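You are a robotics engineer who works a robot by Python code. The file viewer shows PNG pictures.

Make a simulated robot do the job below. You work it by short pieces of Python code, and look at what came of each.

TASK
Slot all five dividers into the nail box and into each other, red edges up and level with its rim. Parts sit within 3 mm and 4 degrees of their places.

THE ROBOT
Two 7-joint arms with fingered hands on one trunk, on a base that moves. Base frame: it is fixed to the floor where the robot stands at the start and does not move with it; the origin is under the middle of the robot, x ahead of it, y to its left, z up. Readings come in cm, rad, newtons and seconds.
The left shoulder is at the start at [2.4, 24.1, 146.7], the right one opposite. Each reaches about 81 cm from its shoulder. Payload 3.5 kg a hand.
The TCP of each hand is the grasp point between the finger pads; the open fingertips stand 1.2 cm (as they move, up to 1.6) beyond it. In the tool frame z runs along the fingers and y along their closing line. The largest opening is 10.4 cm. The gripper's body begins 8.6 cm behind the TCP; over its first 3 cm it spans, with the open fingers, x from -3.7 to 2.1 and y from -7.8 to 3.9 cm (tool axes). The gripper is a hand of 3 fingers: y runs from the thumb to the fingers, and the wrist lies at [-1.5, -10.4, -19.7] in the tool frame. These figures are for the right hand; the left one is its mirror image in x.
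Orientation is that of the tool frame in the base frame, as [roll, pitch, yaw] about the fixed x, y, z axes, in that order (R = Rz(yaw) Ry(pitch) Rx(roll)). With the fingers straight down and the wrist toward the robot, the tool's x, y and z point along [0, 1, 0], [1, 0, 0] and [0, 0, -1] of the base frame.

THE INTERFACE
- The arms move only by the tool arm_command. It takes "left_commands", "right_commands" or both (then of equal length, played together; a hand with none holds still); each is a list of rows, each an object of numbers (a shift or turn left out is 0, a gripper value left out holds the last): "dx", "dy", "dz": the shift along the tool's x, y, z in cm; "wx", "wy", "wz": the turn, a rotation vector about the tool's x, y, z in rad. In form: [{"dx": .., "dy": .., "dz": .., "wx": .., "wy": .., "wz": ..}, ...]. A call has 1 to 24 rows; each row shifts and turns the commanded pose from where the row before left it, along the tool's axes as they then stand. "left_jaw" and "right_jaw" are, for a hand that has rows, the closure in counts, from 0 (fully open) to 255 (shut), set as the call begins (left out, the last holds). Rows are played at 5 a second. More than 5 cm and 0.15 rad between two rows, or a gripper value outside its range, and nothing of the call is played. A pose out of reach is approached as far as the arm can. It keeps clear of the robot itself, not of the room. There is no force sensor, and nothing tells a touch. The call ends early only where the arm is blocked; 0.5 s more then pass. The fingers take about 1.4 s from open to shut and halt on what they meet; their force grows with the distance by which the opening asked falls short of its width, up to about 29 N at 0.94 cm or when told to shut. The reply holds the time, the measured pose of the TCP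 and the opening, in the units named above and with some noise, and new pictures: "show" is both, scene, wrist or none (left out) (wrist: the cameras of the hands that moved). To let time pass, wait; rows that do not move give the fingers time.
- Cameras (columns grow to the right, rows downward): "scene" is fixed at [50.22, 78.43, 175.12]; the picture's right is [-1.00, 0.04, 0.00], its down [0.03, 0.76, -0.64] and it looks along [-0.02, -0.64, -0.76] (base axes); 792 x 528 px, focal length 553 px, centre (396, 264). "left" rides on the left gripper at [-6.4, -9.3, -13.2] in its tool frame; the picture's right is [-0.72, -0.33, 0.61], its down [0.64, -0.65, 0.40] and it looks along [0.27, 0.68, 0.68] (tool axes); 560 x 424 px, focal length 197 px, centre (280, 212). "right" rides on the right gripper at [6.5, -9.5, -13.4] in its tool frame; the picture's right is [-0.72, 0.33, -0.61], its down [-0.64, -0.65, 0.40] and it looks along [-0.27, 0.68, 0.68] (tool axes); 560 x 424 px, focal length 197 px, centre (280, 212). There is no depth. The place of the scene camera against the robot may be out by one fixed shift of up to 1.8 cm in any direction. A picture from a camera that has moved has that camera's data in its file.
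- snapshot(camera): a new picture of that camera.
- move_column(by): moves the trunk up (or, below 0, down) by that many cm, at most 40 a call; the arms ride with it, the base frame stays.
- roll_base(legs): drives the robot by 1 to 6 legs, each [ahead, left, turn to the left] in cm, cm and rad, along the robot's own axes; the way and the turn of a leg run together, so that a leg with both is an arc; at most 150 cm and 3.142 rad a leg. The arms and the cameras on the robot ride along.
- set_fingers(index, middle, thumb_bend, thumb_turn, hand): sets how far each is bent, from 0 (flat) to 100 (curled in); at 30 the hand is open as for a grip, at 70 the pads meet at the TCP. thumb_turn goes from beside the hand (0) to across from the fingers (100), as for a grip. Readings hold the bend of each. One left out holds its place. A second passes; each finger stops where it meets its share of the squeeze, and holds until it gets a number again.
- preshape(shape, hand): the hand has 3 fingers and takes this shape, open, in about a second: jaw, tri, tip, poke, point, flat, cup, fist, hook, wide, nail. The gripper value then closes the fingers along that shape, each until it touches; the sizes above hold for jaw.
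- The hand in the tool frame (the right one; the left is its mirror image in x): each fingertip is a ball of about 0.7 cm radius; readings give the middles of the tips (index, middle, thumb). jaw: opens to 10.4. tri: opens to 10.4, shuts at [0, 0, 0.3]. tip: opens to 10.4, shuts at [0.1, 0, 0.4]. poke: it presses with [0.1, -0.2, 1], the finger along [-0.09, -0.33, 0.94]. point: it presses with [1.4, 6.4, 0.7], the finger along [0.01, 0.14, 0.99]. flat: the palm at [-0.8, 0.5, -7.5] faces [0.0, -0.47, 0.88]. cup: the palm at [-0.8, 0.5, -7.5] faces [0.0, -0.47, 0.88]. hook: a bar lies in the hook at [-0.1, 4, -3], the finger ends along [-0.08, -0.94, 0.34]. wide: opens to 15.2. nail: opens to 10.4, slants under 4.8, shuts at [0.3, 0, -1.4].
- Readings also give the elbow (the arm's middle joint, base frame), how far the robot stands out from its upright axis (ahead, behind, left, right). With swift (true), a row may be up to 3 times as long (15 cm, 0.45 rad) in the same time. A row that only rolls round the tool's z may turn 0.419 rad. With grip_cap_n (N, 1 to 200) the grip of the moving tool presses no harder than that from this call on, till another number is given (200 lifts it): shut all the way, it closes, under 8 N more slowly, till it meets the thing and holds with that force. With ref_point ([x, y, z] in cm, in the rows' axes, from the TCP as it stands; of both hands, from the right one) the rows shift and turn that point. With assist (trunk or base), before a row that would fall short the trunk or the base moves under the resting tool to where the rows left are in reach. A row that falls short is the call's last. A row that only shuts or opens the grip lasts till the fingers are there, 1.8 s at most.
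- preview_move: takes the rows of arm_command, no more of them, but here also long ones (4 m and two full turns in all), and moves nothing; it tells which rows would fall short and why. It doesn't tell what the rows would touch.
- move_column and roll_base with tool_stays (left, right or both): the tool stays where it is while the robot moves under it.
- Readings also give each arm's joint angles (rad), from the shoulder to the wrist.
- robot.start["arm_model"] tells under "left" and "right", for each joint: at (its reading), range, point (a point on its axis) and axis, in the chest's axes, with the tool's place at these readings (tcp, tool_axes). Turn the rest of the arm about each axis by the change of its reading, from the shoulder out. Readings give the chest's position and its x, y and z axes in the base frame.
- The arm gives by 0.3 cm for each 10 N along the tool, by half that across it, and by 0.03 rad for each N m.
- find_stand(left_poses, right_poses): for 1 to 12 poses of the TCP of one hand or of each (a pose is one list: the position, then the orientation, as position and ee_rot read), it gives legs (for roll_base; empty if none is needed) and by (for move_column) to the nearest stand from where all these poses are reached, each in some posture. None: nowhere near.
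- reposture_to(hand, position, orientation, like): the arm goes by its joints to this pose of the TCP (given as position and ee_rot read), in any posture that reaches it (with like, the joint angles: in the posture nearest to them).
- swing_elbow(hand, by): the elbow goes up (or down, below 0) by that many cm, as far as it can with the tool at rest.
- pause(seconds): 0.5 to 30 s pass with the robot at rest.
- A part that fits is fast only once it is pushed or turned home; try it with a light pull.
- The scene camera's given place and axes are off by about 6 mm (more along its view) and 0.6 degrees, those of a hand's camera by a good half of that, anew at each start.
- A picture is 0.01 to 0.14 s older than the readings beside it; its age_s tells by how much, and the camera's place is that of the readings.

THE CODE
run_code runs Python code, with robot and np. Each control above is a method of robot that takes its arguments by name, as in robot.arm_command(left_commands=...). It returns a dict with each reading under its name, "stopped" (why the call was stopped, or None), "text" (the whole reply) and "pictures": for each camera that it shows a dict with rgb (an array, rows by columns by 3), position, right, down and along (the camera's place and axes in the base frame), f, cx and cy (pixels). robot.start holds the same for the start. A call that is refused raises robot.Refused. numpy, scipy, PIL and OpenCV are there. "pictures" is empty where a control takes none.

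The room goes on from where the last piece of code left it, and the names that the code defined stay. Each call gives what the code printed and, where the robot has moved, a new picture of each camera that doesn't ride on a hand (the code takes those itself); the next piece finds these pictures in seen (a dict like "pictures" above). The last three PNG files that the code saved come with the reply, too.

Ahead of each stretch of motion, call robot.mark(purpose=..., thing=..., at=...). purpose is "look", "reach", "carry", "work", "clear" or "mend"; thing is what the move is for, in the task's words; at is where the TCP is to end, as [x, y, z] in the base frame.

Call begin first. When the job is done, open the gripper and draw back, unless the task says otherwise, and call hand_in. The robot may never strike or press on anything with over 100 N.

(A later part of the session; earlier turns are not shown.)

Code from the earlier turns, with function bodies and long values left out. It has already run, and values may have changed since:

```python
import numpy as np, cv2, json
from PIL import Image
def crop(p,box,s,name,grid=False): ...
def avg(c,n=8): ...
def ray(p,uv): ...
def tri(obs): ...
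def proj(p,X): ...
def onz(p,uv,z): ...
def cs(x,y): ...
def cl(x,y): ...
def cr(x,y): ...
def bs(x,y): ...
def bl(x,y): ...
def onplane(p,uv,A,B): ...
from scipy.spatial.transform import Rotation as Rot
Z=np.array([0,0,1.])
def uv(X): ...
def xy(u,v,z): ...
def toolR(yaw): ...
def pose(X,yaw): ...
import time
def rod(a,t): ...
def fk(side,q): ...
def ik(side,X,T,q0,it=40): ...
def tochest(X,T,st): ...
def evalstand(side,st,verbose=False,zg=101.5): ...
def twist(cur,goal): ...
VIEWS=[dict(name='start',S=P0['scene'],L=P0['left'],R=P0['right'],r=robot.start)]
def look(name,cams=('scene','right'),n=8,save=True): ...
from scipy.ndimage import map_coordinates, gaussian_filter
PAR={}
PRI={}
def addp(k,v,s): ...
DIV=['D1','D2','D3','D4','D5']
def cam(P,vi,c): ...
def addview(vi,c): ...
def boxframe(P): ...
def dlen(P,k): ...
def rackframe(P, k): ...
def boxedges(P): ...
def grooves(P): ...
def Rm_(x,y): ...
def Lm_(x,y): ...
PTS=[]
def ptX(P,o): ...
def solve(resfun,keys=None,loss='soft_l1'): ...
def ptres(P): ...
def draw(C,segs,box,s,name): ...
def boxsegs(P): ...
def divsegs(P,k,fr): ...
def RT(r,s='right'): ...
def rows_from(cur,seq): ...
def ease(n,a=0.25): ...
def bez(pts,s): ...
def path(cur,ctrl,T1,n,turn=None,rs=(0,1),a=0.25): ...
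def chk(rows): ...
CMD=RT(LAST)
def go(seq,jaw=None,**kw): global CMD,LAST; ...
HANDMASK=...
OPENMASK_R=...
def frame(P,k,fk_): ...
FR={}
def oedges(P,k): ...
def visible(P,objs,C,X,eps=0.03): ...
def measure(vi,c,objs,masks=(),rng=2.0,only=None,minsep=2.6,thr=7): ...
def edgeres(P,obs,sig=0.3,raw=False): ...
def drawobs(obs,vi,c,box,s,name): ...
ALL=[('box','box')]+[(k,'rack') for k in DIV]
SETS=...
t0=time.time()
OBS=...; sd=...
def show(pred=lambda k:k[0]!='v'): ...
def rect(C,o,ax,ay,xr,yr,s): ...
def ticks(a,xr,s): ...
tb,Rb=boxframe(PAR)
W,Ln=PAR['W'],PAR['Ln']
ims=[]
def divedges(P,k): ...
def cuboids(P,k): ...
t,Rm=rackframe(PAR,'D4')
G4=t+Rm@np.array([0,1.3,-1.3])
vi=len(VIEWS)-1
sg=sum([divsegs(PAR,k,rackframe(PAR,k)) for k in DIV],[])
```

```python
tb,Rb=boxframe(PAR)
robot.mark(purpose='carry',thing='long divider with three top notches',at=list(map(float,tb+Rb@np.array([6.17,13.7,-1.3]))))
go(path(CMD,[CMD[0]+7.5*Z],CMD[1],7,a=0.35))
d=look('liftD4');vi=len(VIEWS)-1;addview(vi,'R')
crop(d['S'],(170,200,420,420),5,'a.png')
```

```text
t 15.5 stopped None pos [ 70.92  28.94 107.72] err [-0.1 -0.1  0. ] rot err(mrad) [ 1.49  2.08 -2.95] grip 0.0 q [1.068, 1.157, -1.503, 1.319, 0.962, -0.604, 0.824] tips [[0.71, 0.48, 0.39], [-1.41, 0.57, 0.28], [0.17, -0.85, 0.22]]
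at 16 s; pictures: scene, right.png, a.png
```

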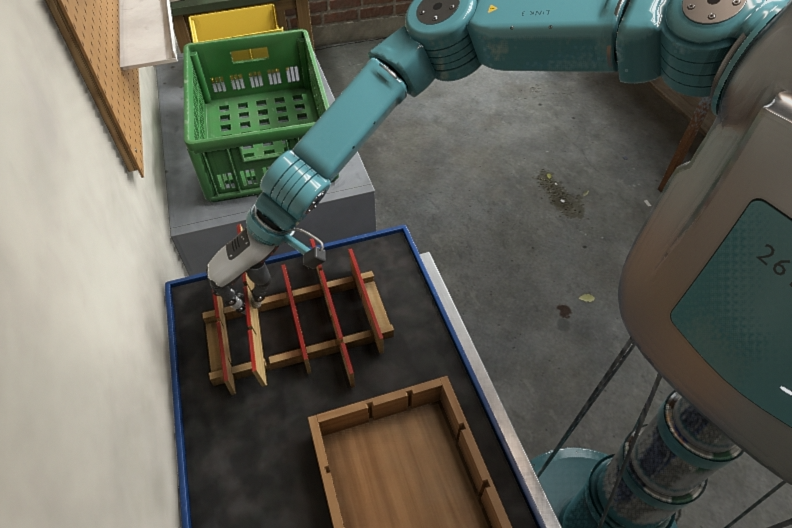

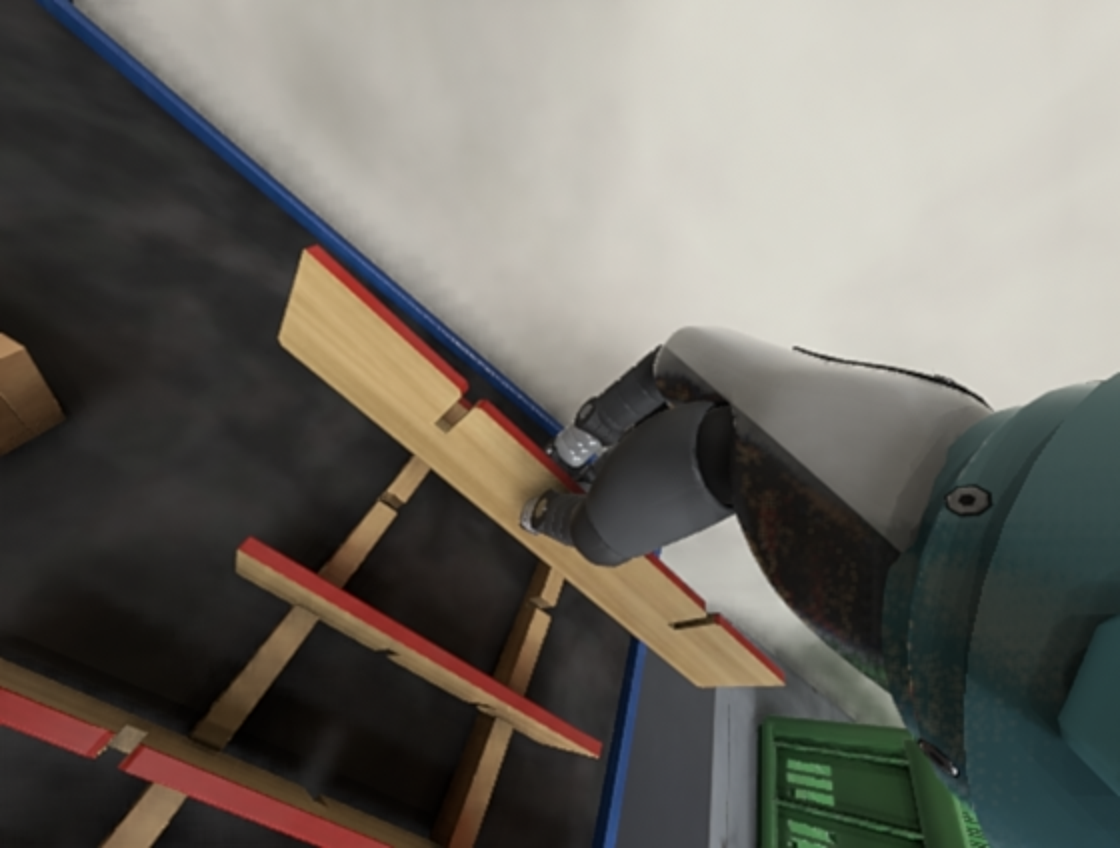

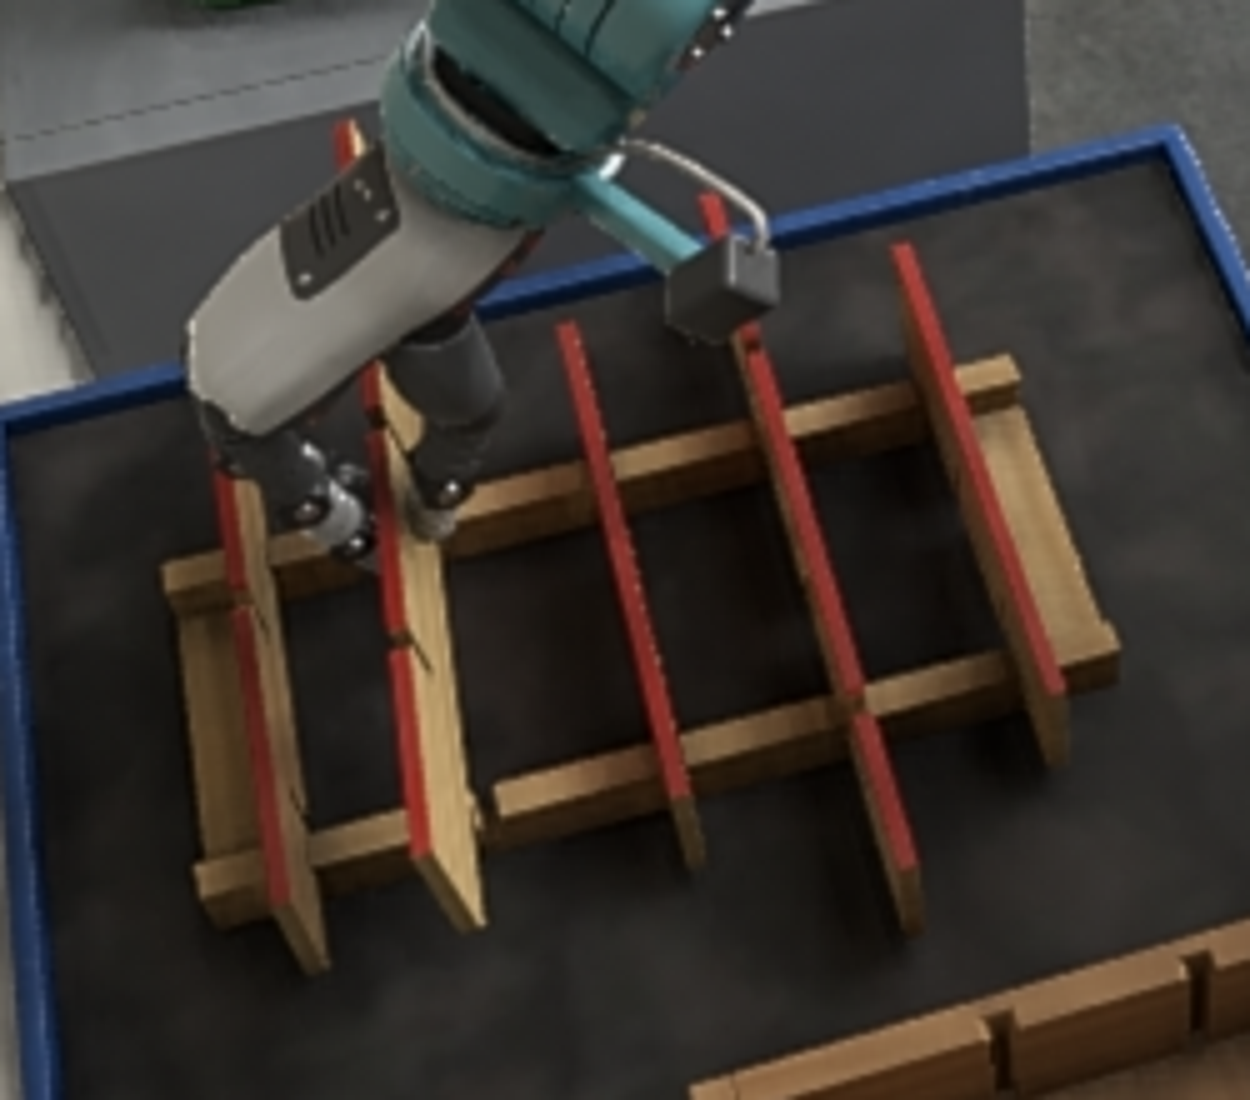

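```python
def rv(r):
    n=np.linalg.norm(r);return rod(r/n,n) if n>1e-12 else np.eye(3)
def addfree(name,t0,R0,sp=1.0,sr=0.15):
    for i in range(3): addp(f'{name}t{i}',0,sp);addp(f'{name}r{i}',0,sr)
    t0=np.array(t0);R0=np.array(R0)
    FR[name]=lambda P:(t0+R0@np.array([P[f'{name}t{i}'] for i in range(3)]),R0@rv(np.array([P[f'{name}r{i}'] for i in range(3)])))
    return [f'{name}{a}{i}' for a in 'tr' for i in range(3)]
def vkeys(vi,c): return [f'v{vi}{c}{a}{i}' for a in 'tr' for i in range(3)]
def corner(P,k,f,n):
    t,Rm=frame(P,k,f);l=dlen(P,k)/2;e=1 if '+' in n else -1;s=-1 if 'n' in n else 1 if 'f' in n else 0
    return t+Rm@(np.array([s*P['T']/2,e*(l-P['tap']),-P['H']]) if 'b' in n else np.array([s*P['T']/2,e*l,0]))
def cornres(P,k,f,cp): return np.concatenate([(proj(cam(P,vi,c),corner(P,k,f,n))-np.array(q))/0.7 for vi,c,n,q in cp])
SHUTMASK=[np.array([(560,180),(500,195),(395,168),(345,158),(320,172),(285,200),(268,225),(285,243),(256,250),(256,268),(285,278),(305,288),(335,278),(368,262),(385,300),(440,350),(470,400),(500,424),(560,424)])]
def inhand(f,vi):
    X,T=RT(VIEWS[vi]['r']);t,Rm=FR[f](PAR)
    # tool pose corrected by this view's fitted deviation
    return T.T@(t-X),T.T@Rm
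R_NOM=np.array([[0,1,0],[1,0,0],[0,0,-1.]])
def rep(f,vi):
    t,Rm=inhand(f,vi);print(f,'in hand t',t,'rot(deg, about normal/length/up)',np.degrees(Rot.from_matrix(R_NOM.T@Rm).as_rotvec()))
vi=5;t,Rm=rackframe(PAR,'D4');ks=addfree('h5',t+7.5*Z,Rm)
cp=[(vi,'R','+',(155,124.5)),(vi,'R','+bn',(139.5,170)),(vi,'R','-',(391.5,341)),(vi,'R','-bn',(349.5,343.5)),(vi,'S','+',(254.2,370.2)),(vi,'S','-',(239,224.4)),(vi,'S','+b',(265.2,385.6))]
sd=solve(lambda P:cornres(P,'D4','h5',cp),ks);rep('h5',vi);print(cornres(PAR,'D4','h5',cp))
objs=[('box','box'),('D4','h5')]+[(k,'rack') for k in DIV if k!='D4']
SM=[np.array([(205,275),(235,240),(250,200),(300,190),(330,260),(275,290),(262,312),(240,318),(215,300)])]
for it in range(2):
    ob=measure(vi,'R',objs,SHUTMASK,rng=3)+measure(vi,'S',objs,SM,only=['D4'])
    sd=solve(lambda P:np.r_[edgeres(P,ob),cornres(P,'D4','h5',cp)*.3],ks+vkeys(vi,'R'));rep('h5',vi)
show(lambda k:k in ks+vkeys(vi,'R'))
drawobs(ob,vi,'R',(0,100,420,424),3,'a.png');drawobs(ob,vi,'S',(170,200,420,420),5,'b.png')
```

```text
h5 in hand t [-1.29  0.24 -1.35] rot(deg, about normal/length/up) [ 1.08  3.77 -2.65]
[ 0.28 -0.65 -0.1   1.9   1.12 -0.28 -2.2   0.03  0.9  -0.56  0.23 -0.03 -0.92  1.44]
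h5 in hand t [-1.25  0.3  -1.37] rot(deg, about normal/length/up) [ 1.05  4.36 -2.61]
h5 in hand t [-1.24  0.31 -1.38] rot(deg, about normal/length/up) [ 0.9   4.44 -2.63]
v5Rt0=-0.0036±0.019, v5Rr0=0.0006±0.001, v5Rt1=0.0141±0.019, v5Rr1=0.0002±0.001, v5Rt2=-0.0132±0.014, v5Rr2=0.0004±0.001, h5t0=0.1787±0.010, h5r0=0.0178±0.001, h5t1=-0.0064±0.016, h5r1=0.0801±0.002, h5t2=0.0802±0.020, h5r2=-0.0488±0.001
at 16 s; pictures: a.png, b.png
```

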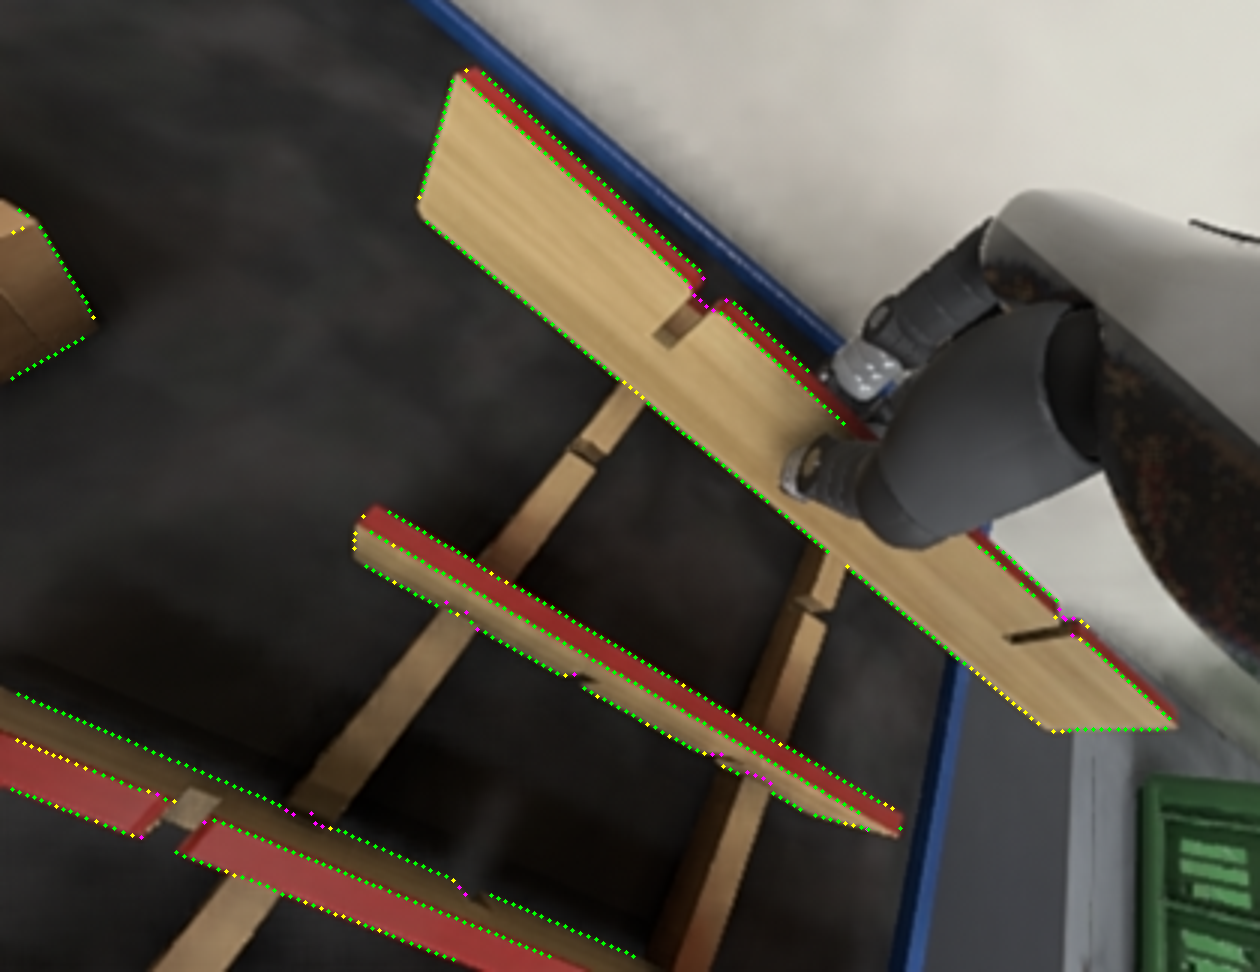

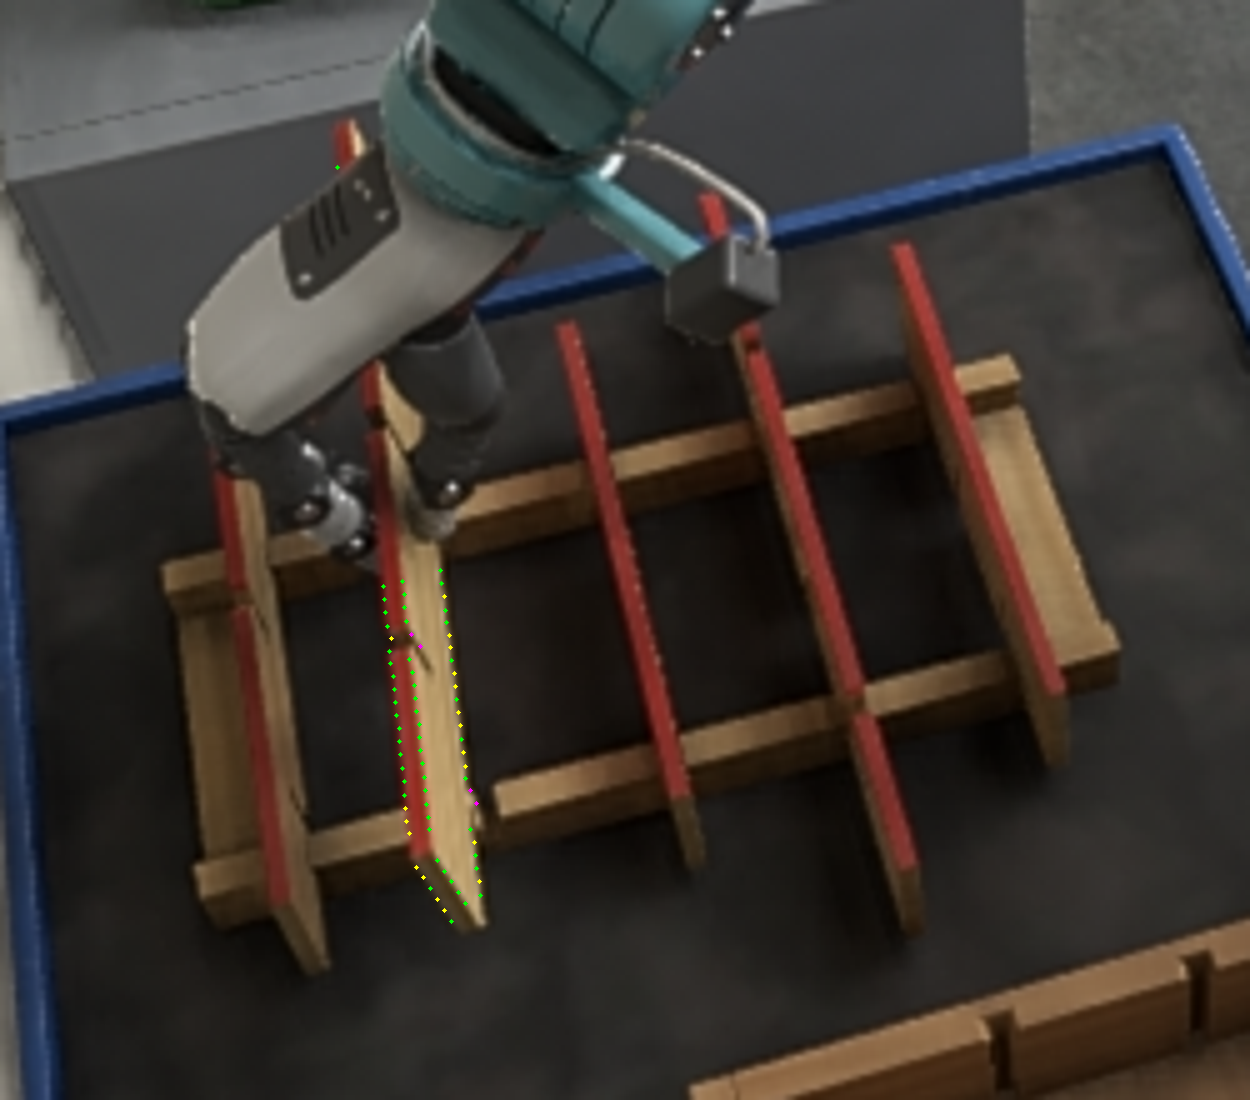

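```python
def slotframe(P,name,h=0):
    tb,Rb=boxframe(P)
    if name=='D4': c=(P['g1'],P['Ln']/2);a=np.pi
    if name=='D2': c=(P['g2'],P['Ln']/2);a=0
    if name=='D5': c=(P['W']/2,P['n2']);a=np.pi/2
    if name=='D1': c=(P['W']/2,P['n3']);a=np.pi/2
    if name=='D3': c=(P['W']/2,P['n1']);a=-np.pi/2
    return tb+Rb@np.array([c[0],c[1],h]),Rb@rod(Z,a)
def toolfor(obj,ih):
    T=obj[1]@ih[1].T;return obj[0]-T@ih[0],T
IH=inhand('h5',5)
X1,T1=toolfor(slotframe(PAR,'D4',6.6),IH);print(X1)
X0=CMD[0]
seq=path(CMD,[X0+(X1-X0)*0.25+3*Z,X0+(X1-X0)*0.85+4*Z,X1],T1,24,turn=np.pi,a=0.08)
rows=rows_from(CMD,seq);print(chk(rows))
pv=robot.preview_move(right_commands=rows);print(pv['text'])
if 'every row is in reach' in pv['text'] and chk(rows)[1]<0.15:
    go(seq)
    d=look('hoverD4',('scene','left','right'));vi=len(VIEWS)-1;addview(vi,'R');addview(vi,'L');print(vi)
```

```text
[ 44.09  54.26 106.93]
(np.float64(1.6551916047653055), np.float64(0.14088990342944605))
every row is in reach
right fingertips at the last pose, as now bent (base frame): [[43.9, 53.5, 106.6], [43.2, 55.5, 106.7], [45.0, 54.5, 106.7]]
t 20.7 stopped None pos [ 44.14  54.27 106.9 ] err [ 0.05  0.01 -0.03] rot err(mrad) [-1.19 -4.18 -3.05] grip 0.08 q [1.178, 0.22, -1.527, 0.745, 1.843, -1.766, -2.377] tips [[0.72, 0.32, 0.47], [-0.7, 0.51, 0.27], [0.2, -1.07, 0.14]]
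6
at 21 s; pictures: scene, left.png, right.png
```

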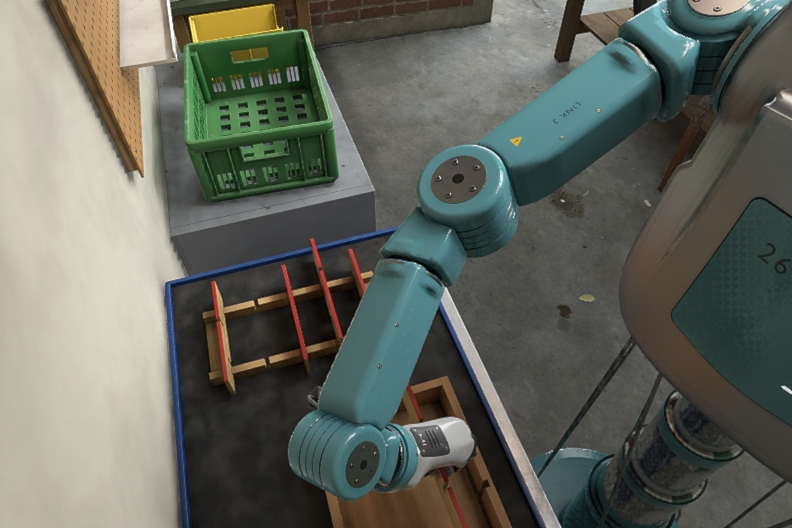

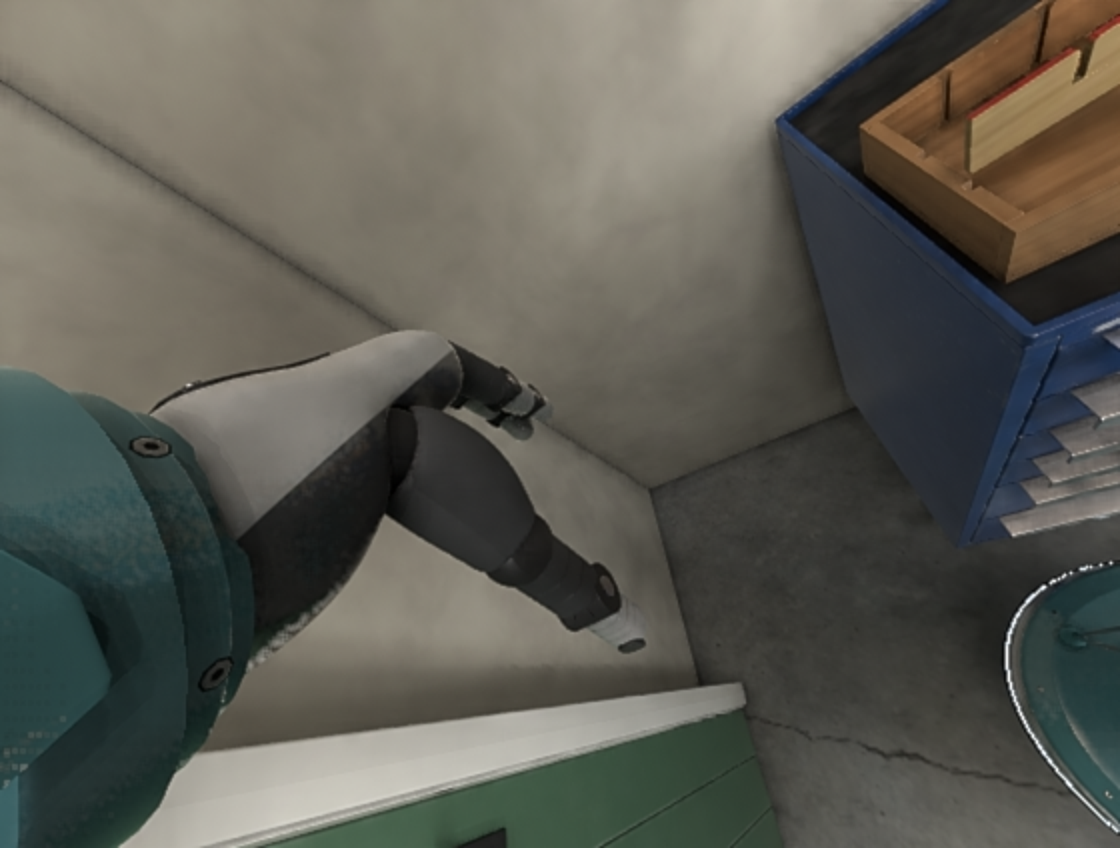

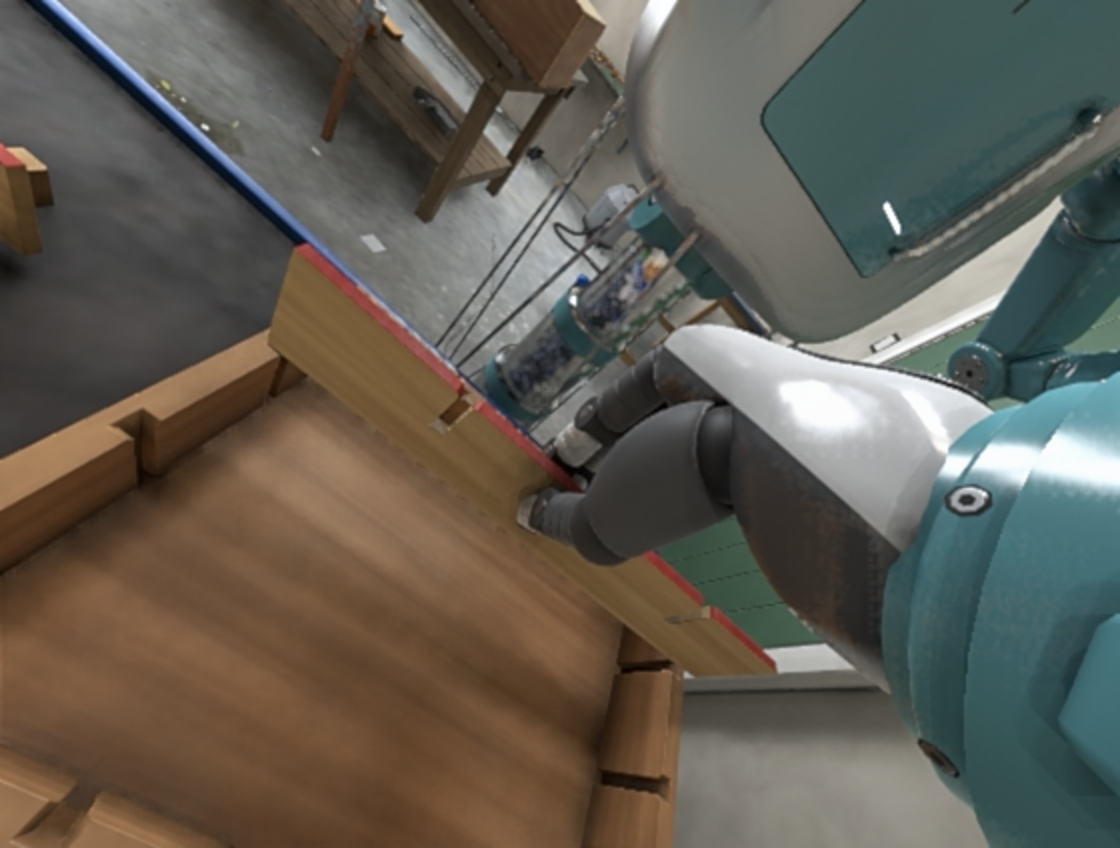

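```python
vi=6;ks=addfree('h6',*slotframe(PAR,'D4',6.6))
cp=[(vi,'R','+',(151,123.5)),(vi,'R','+bn',(134,172)),(vi,'R','-',(387.5,334)),(vi,'R','-bn',(345,338)),(vi,'L','-',(484.5,57.5)),(vi,'L','-bf',(486,86.5))]
objs=[('box','box'),('D4','h6')]+[(k,'rack') for k in DIV if k!='D4']
sg=boxsegs(PAR)+divsegs(PAR,'D4',FR['h6'](PAR))
draw(cam(PAR,vi,'R'),sg,(0,100,420,424),3,'a.png');draw(cam(PAR,vi,'S'),sg,(340,360,520,528),6,'b.png');draw(cam(PAR,vi,'L'),sg,(420,0,560,150),7,'c.png')
```

```text
at 21 s; pictures: a.png, b.png, c.png
```

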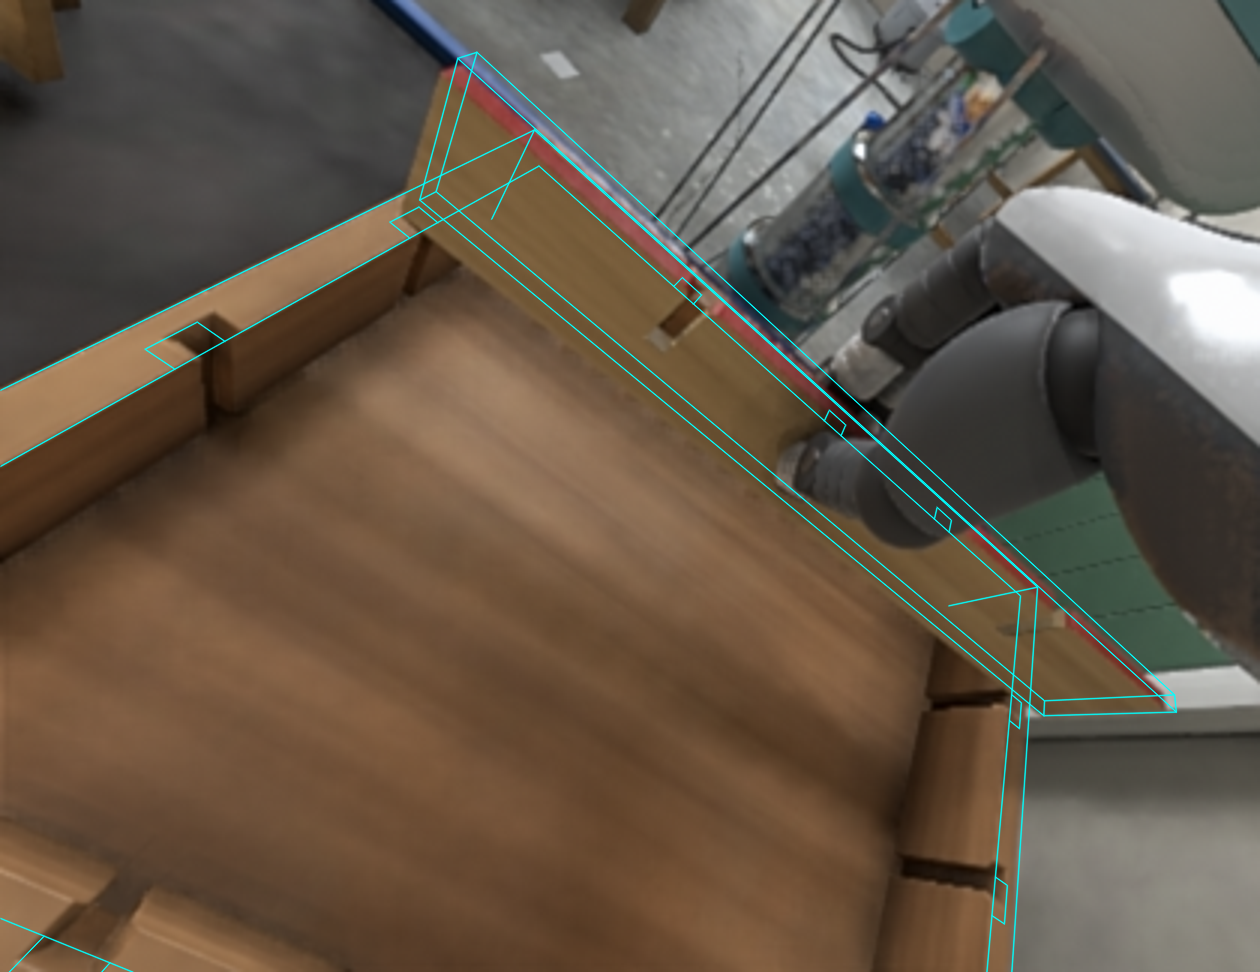

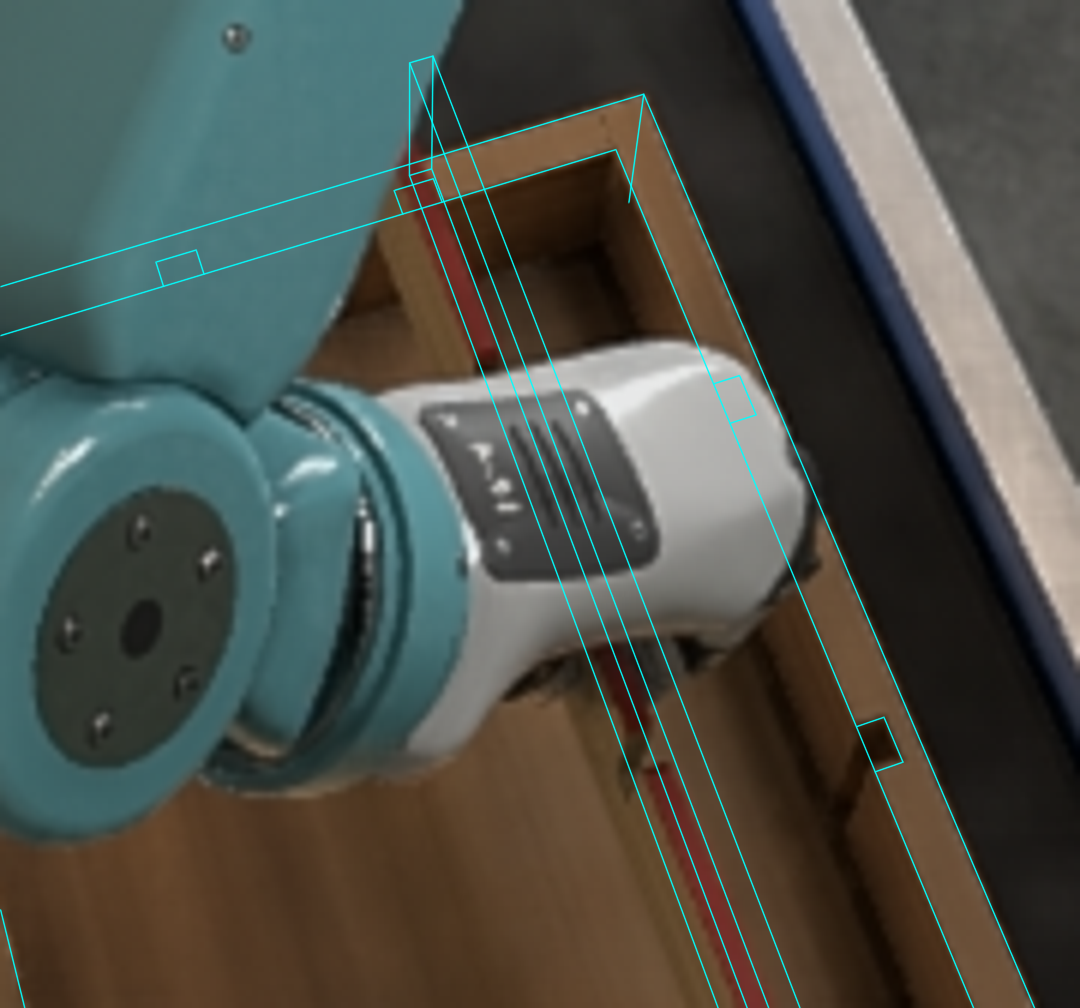

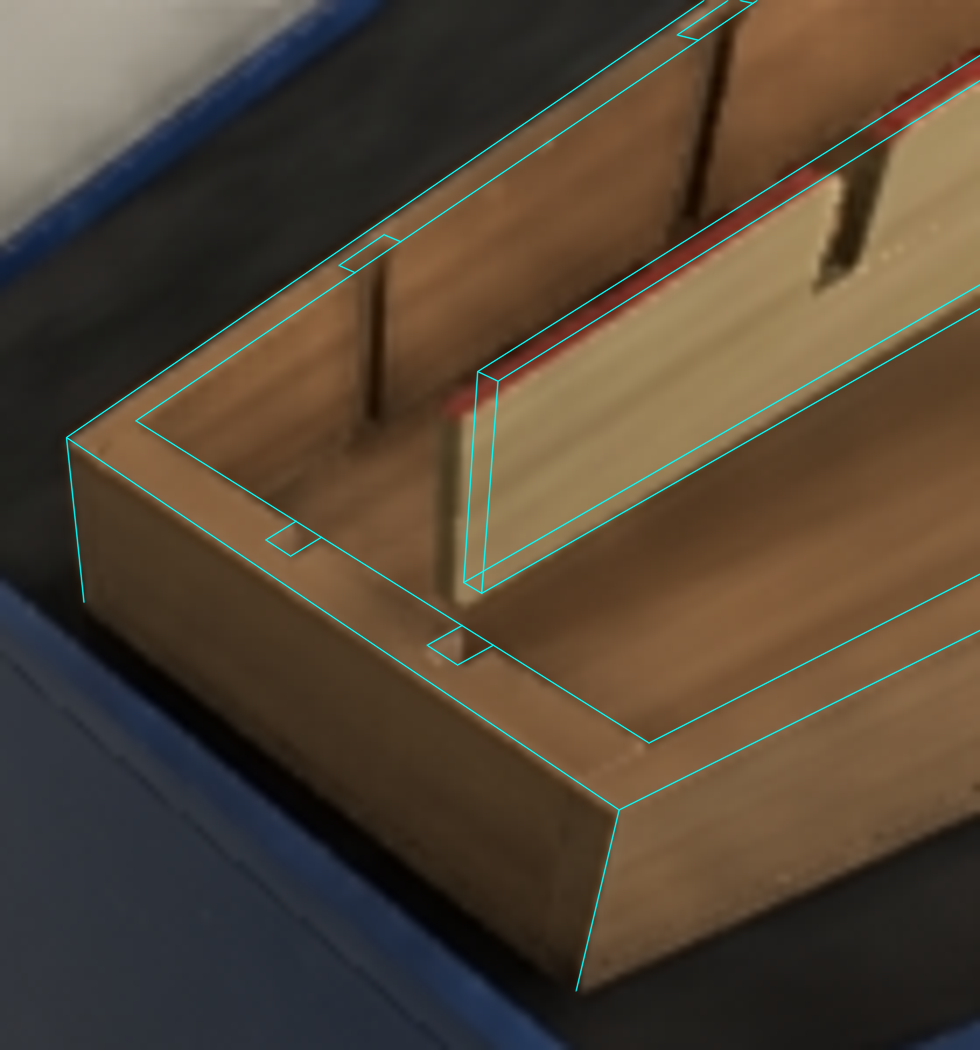

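```python
def boxedges(P):
    W,Ln,t,h=P['W'],P['Ln'],P['wt'],P['bh'];E={}
    co=[(0,0),(W,0),(W,Ln),(0,Ln)];ci=[(t,t),(W-t,t),(W-t,Ln-t),(t,Ln-t)]
    for i in range(4):
        a,b=co[i],co[(i+1)%4];E[f'o{i}']=((*a,0),(*b,0));E[f'ob{i}']=((*a,-h),(*b,-h));E[f'ov{i}']=((*a,0),(*a,-h))
        a,b=ci[i],ci[(i+1)%4];E[f'i{i}']=((*a,0),(*b,0))
    return {k:np.array(v,float) for k,v in E.items()}
def ptX(P,o):
    if o[0]=='box':
        t,Rm=boxframe(P);return t+Rm@np.array([o[1][0]*P['W'],o[1][1]*P['Ln'],0])
    if o[0]=='gr':
        t,Rm=boxframe(P);return t+Rm@grooves(P)[o[1]][o[2]]
    t,Rm=rackframe(P,o[0]);return t+Rm@np.array([0,dlen(P,o[0])/2*(1 if o[1]=='+' else -1),0])
Rv=VIEWS[6]['R']
crop(Rv,(30,150,170,250),10,'a.png',True);crop(Rv,(280,290,370,424),9,'b.png',True);crop(Rv,(0,350,130,424),10,'c.png',True)
```

```text
at 21 s; pictures: a.png, b.png, c.png
```

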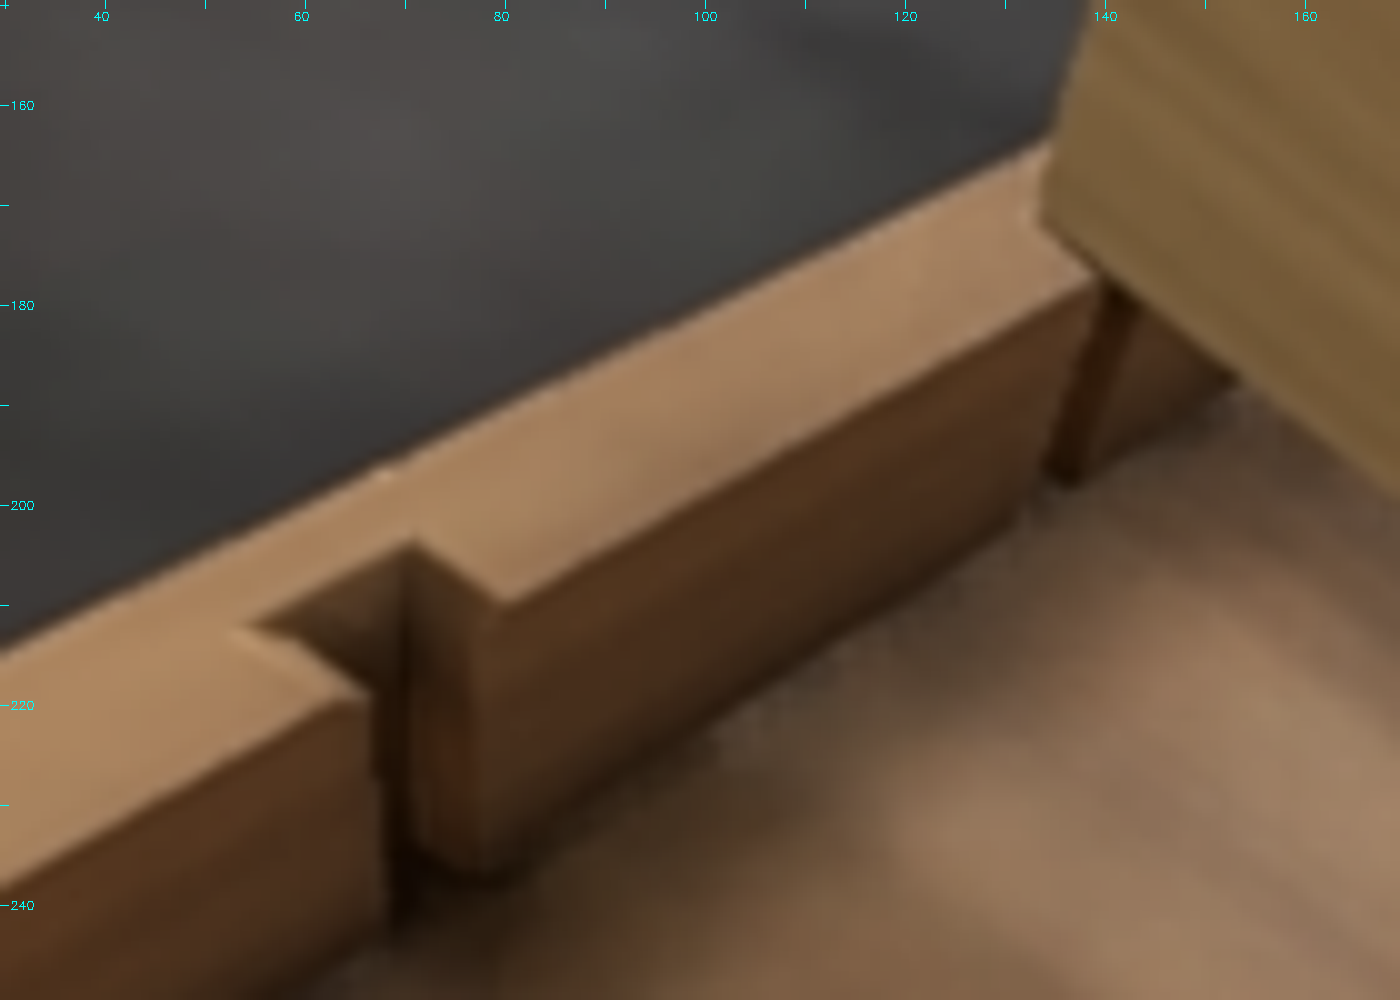

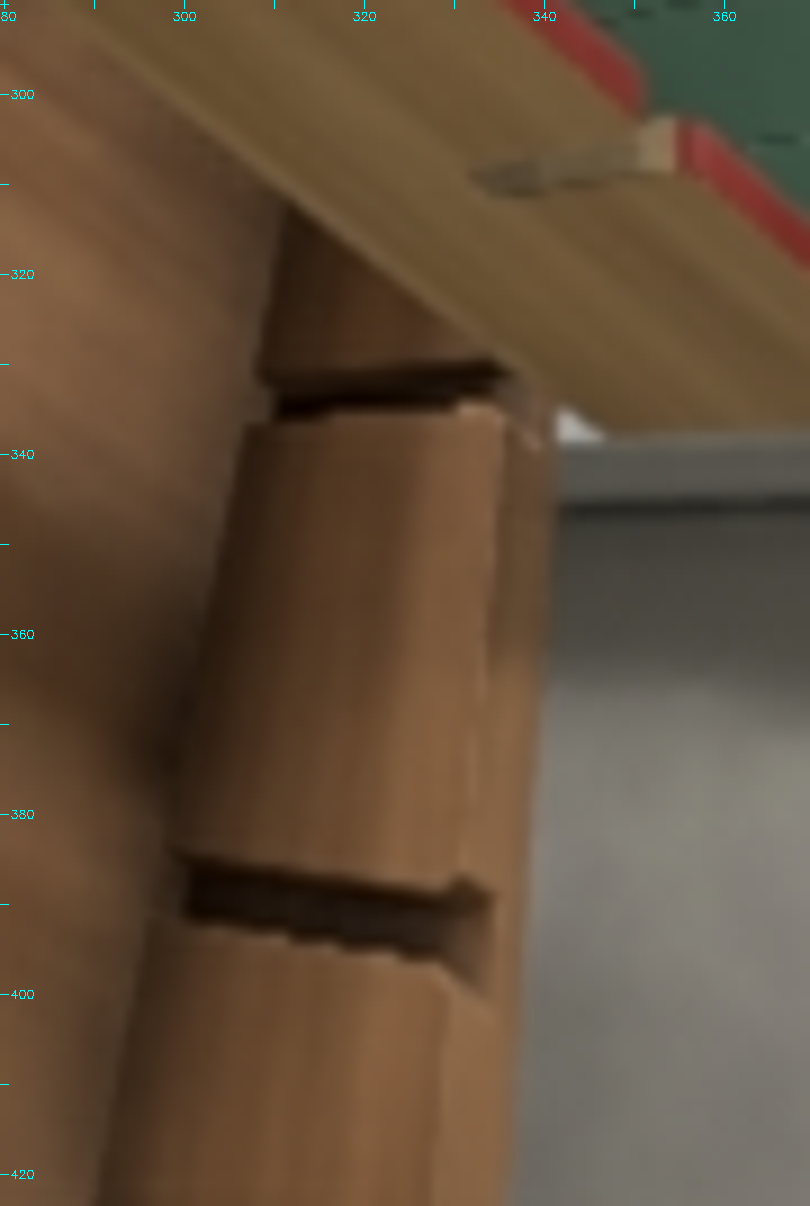

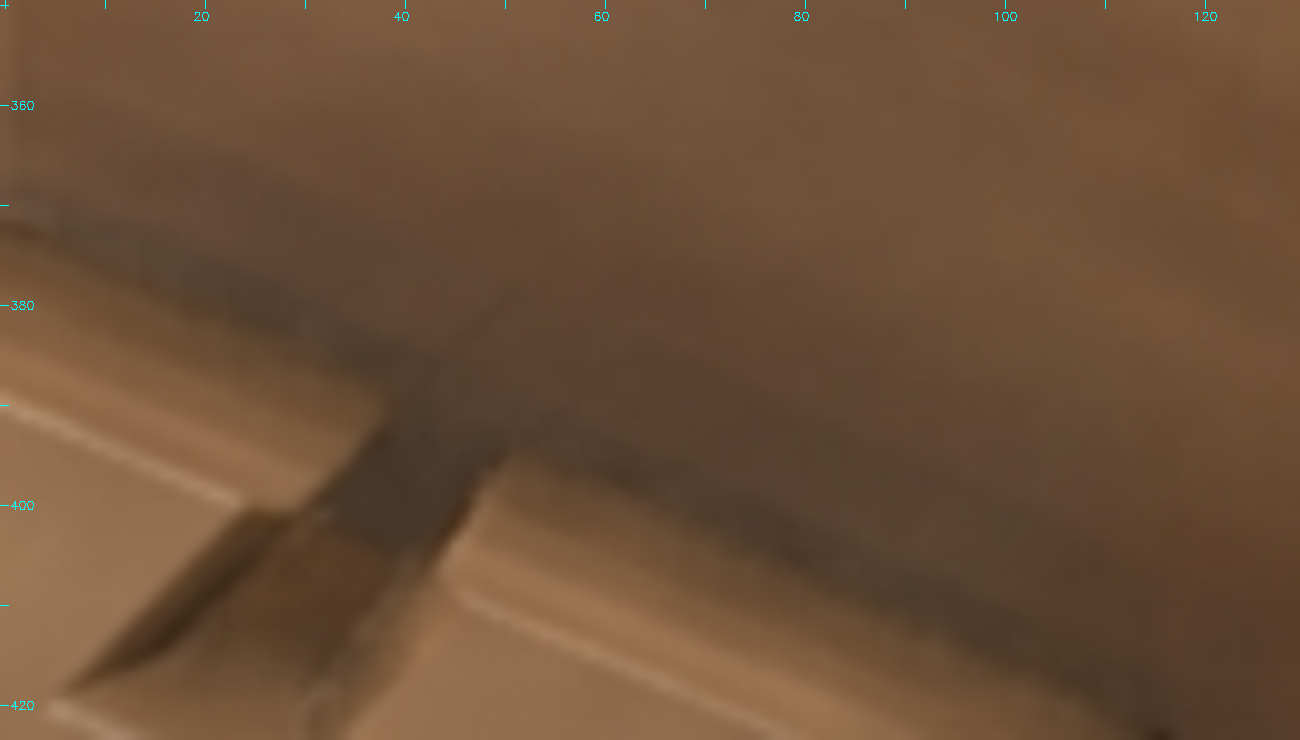

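```python
GP=[(6,'R',('gr',2,0),(80.2,209.9)),(6,'R',('gr',2,1),(70.8,203.2)),(6,'R',('gr',2,2),(53.0,212.0)),(6,'R',('gr',2,3),(62.8,219.3)),
(6,'R',('gr',3,0),(331.1,387.3)),(6,'R',('gr',3,1),(334.9,389.4)),(6,'R',('gr',3,2),(334.1,401.4)),(6,'R',('gr',5,0),(24.7,400.2)),(6,'R',('gr',5,1),(4.5,419.8)),(6,'R',('gr',5,3),(45.8,409.2))]
# groove mouths as read in the rectified scene picture
C0=cam(PAR,0,'S');tb,Rb=boxframe(PAR)
for gi,c0,c1 in [(0,(5.69,.55),(6.65,.55)),(2,(11.68,.55),(12.63,.55)),(4,(.55,7.49),(.55,8.46)),(6,(.55,15.66),(.55,16.66))]:
    for j,c in [(1,c0),(2,c1)]: GP.append((0,'S',('gr',gi,j),tuple(proj(C0,tb+Rb@np.array([*c,0])))))
def gres(P): 
    cs_={}
    for vi,c,o,q in GP:
        if (vi,c) not in cs_: cs_[(vi,c)]=cam(P,vi,c)
    return np.concatenate([(proj(cs_[(vi,c)],ptX(P,o))-np.array(q))/0.5 for vi,c,o,q in GP])
for k in vkeys(6,'R'): PRI[k]=(0,PRI[k][1]*10)
solve(gres,vkeys(6,'R'),loss=None);print(gres(PAR)[:20]*.5);show(lambda k:k in vkeys(6,'R'))
cp6=[(6,'R','+',(151,123.5)),(6,'R','+bn',(133.5,171.8)),(6,'R','-',(387.5,334)),(6,'R','-bn',(345,338.3)),(6,'L','-',(420+453/7,408/7)),(6,'L','-bf',(420+458/7,607/7))]
solve(lambda P:cornres(P,'D4','h6',cp6),ks);print(cornres(PAR,'D4','h6',cp6)*.7)
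objs6=[('box','box'),('D4','h6')]+[(k,'rack') for k in DIV if k!='D4']
objs5=[('box','box'),('D4','h5')]+[(k,'rack') for k in DIV if k!='D4']
SM6=[np.array([(280,470),(320,380),(380,240),(450,270),(408,392),(398,420),(455,413),(478,435),(478,460),(450,482),(380,495),(340,502)])]
SETS+= [(5,'R',objs5,SHUTMASK),(6,'R',objs6,SHUTMASK),(6,'L',objs6,HANDMASK['L']),(6,'S',objs6,SM6)]
OBS=sum([measure(*s_) for s_ in SETS],[])
for k in vkeys(6,'R'): PRI[k]=(0,PRI[k][1]/10)
t0=time.time()
sd=solve(lambda P:np.r_[edgeres(P,OBS),ptres(P)*0.3,gres(P)]);print(time.time()-t0)
show()
def offs(k,f):
    t,Rm=FR[f](PAR);ts,Rs=slotframe(PAR,k)
    print(f,'off (normal,length,up)',Rs.T@(t-ts),'rot deg',np.degrees(Rot.from_matrix(Rs.T@Rm).as_rotvec()),'bottom ends',[Rs.T@(corner(PAR,k,f,n)-ts) for n in('+b','-b')])
offs('D4','h6');rep('h6',6);rep('h5',5)
drawobs(OBS,6,'R',(0,100,420,424),3,'a.png');drawobs(OBS,6,'S',(340,360,520,528),6,'b.png');drawobs(OBS,6,'L',(420,0,560,150),7,'c.png')
```

```text
[-0.72 -0.11 -0.32  0.27  0.7   0.15  0.61 -0.58 -0.   -0.67  0.12 -0.02 -0.08  0.4  -0.71  0.38  1.07 -0.26 -0.69  0.23]
v6Rt0=-0.0940±0.000, v6Rr0=-0.0037±0.000, v6Rt1=0.2036±0.000, v6Rr1=0.0023±0.000, v6Rt2=-0.2763±0.000, v6Rr2=-0.0014±0.000
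[-0.04 -0.07  0.03 -0.    0.24  0.12 -0.13  0.09  0.47 -0.1  -0.14  0.68]
50.870341062545776
St0=0.2051±0.132, Sr0=-0.0083±0.002, St1=-0.1213±0.209, Sr1=-0.0087±0.002, St2=-0.1786±0.214, Sr2=-0.0032±0.001, Sf=0.0008±0.002, Lt0=0.2209±0.118, Lr0=0.0011±0.001, Lt1=0.2294±0.087, Lr1=0.0002±0.001, Lt2=-0.7218±0.124, Lr2=0.0010±0.001, Lf=0.0011±0.001, Rt0=-0.1658±0.110, Rr0=-0.0014±0.001, Rt1=0.1496±0.077, Rr1=-0.0029±0.001, Rt2=0.0381±0.114, Rr2=0.0073±0.001, Rf=-0.0007±0.001, bx=41.6244±0.027, by=39.1460±0.028, byaw=0.2849±0.001, bz=101.7496±0.169, W=20.9614±0.018, Ln=29.9829±0.029, wt=1.1803±0.006, bh=5.8149±0.019, g1=6.1668±0.026, g2=12.1560±0.017, n1=7.9572±0.017, n2=16.1742±0.026, n3=23.1500±0.030, gd=0.6755±0.011, gw=1.0143±0.017, H=5.0652±0.016, T=0.5590±0.003, Ll=28.4520±0.038, Ls=19.4919±0.035, rz=101.5420±0.169, D1x=53.9283±0.032, D1y=22.7833±0.039, D1yaw=0.2777±0.001, D1lean=0.0022±0.002, D2x=59.6728±0.036, D2y=24.4195±0.056, D2yaw=0.2770±0.001, D2lean=-0.0047±0.001, D3x=65.4412±0.034, D3y=26.0813±0.035, D3yaw=0.2771±0.001, D3lean=0.0042±0.002, D4x=71.1918±0.037, D4y=27.7259±0.038, D4yaw=0.2769±0.001, D4lean=0.0032±0.003, D5x=76.9272±0.042, D5y=29.3703±0.044, D5yaw=0.2755±0.002, D5lean=-0.0067±0.003, Sbias=0.1688±0.025, Lbias=0.0829±0.026, Rbias=0.2252±0.023, tap=0.1805±0.017, h5t0=-0.0246±0.051, h5r0=0.0212±0.004, h5t1=-0.0926±0.066, h5r1=0.0836±0.005, h5t2=0.1120±0.174, h5r2=-0.0455±0.004, h6t0=-0.5331±0.033, h6r0=0.0271±0.002, h6t1=-0.3366±0.036, h6r1=0.0154±0.003, h6t2=-0.0356±0.169, h6r2=0.0369±0.002
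h6 off (normal,length,up) [-0.73 -0.36  6.57] rot deg [1.56 0.88 2.09] bottom ends [array([-1.32, 13.8 ,  1.89]), array([ -0.3 , -14.26,   1.12])]
h6 in hand t [-1.56 -0.19 -1.42] rot(deg, about normal/length/up) [ 2.42  5.07 -0.39]
h5 in hand t [-1.33  0.1  -1.41] rot(deg, about normal/length/up) [ 1.1   4.64 -2.44]
at 21 s; pictures: a.png, b.png, c.png
```

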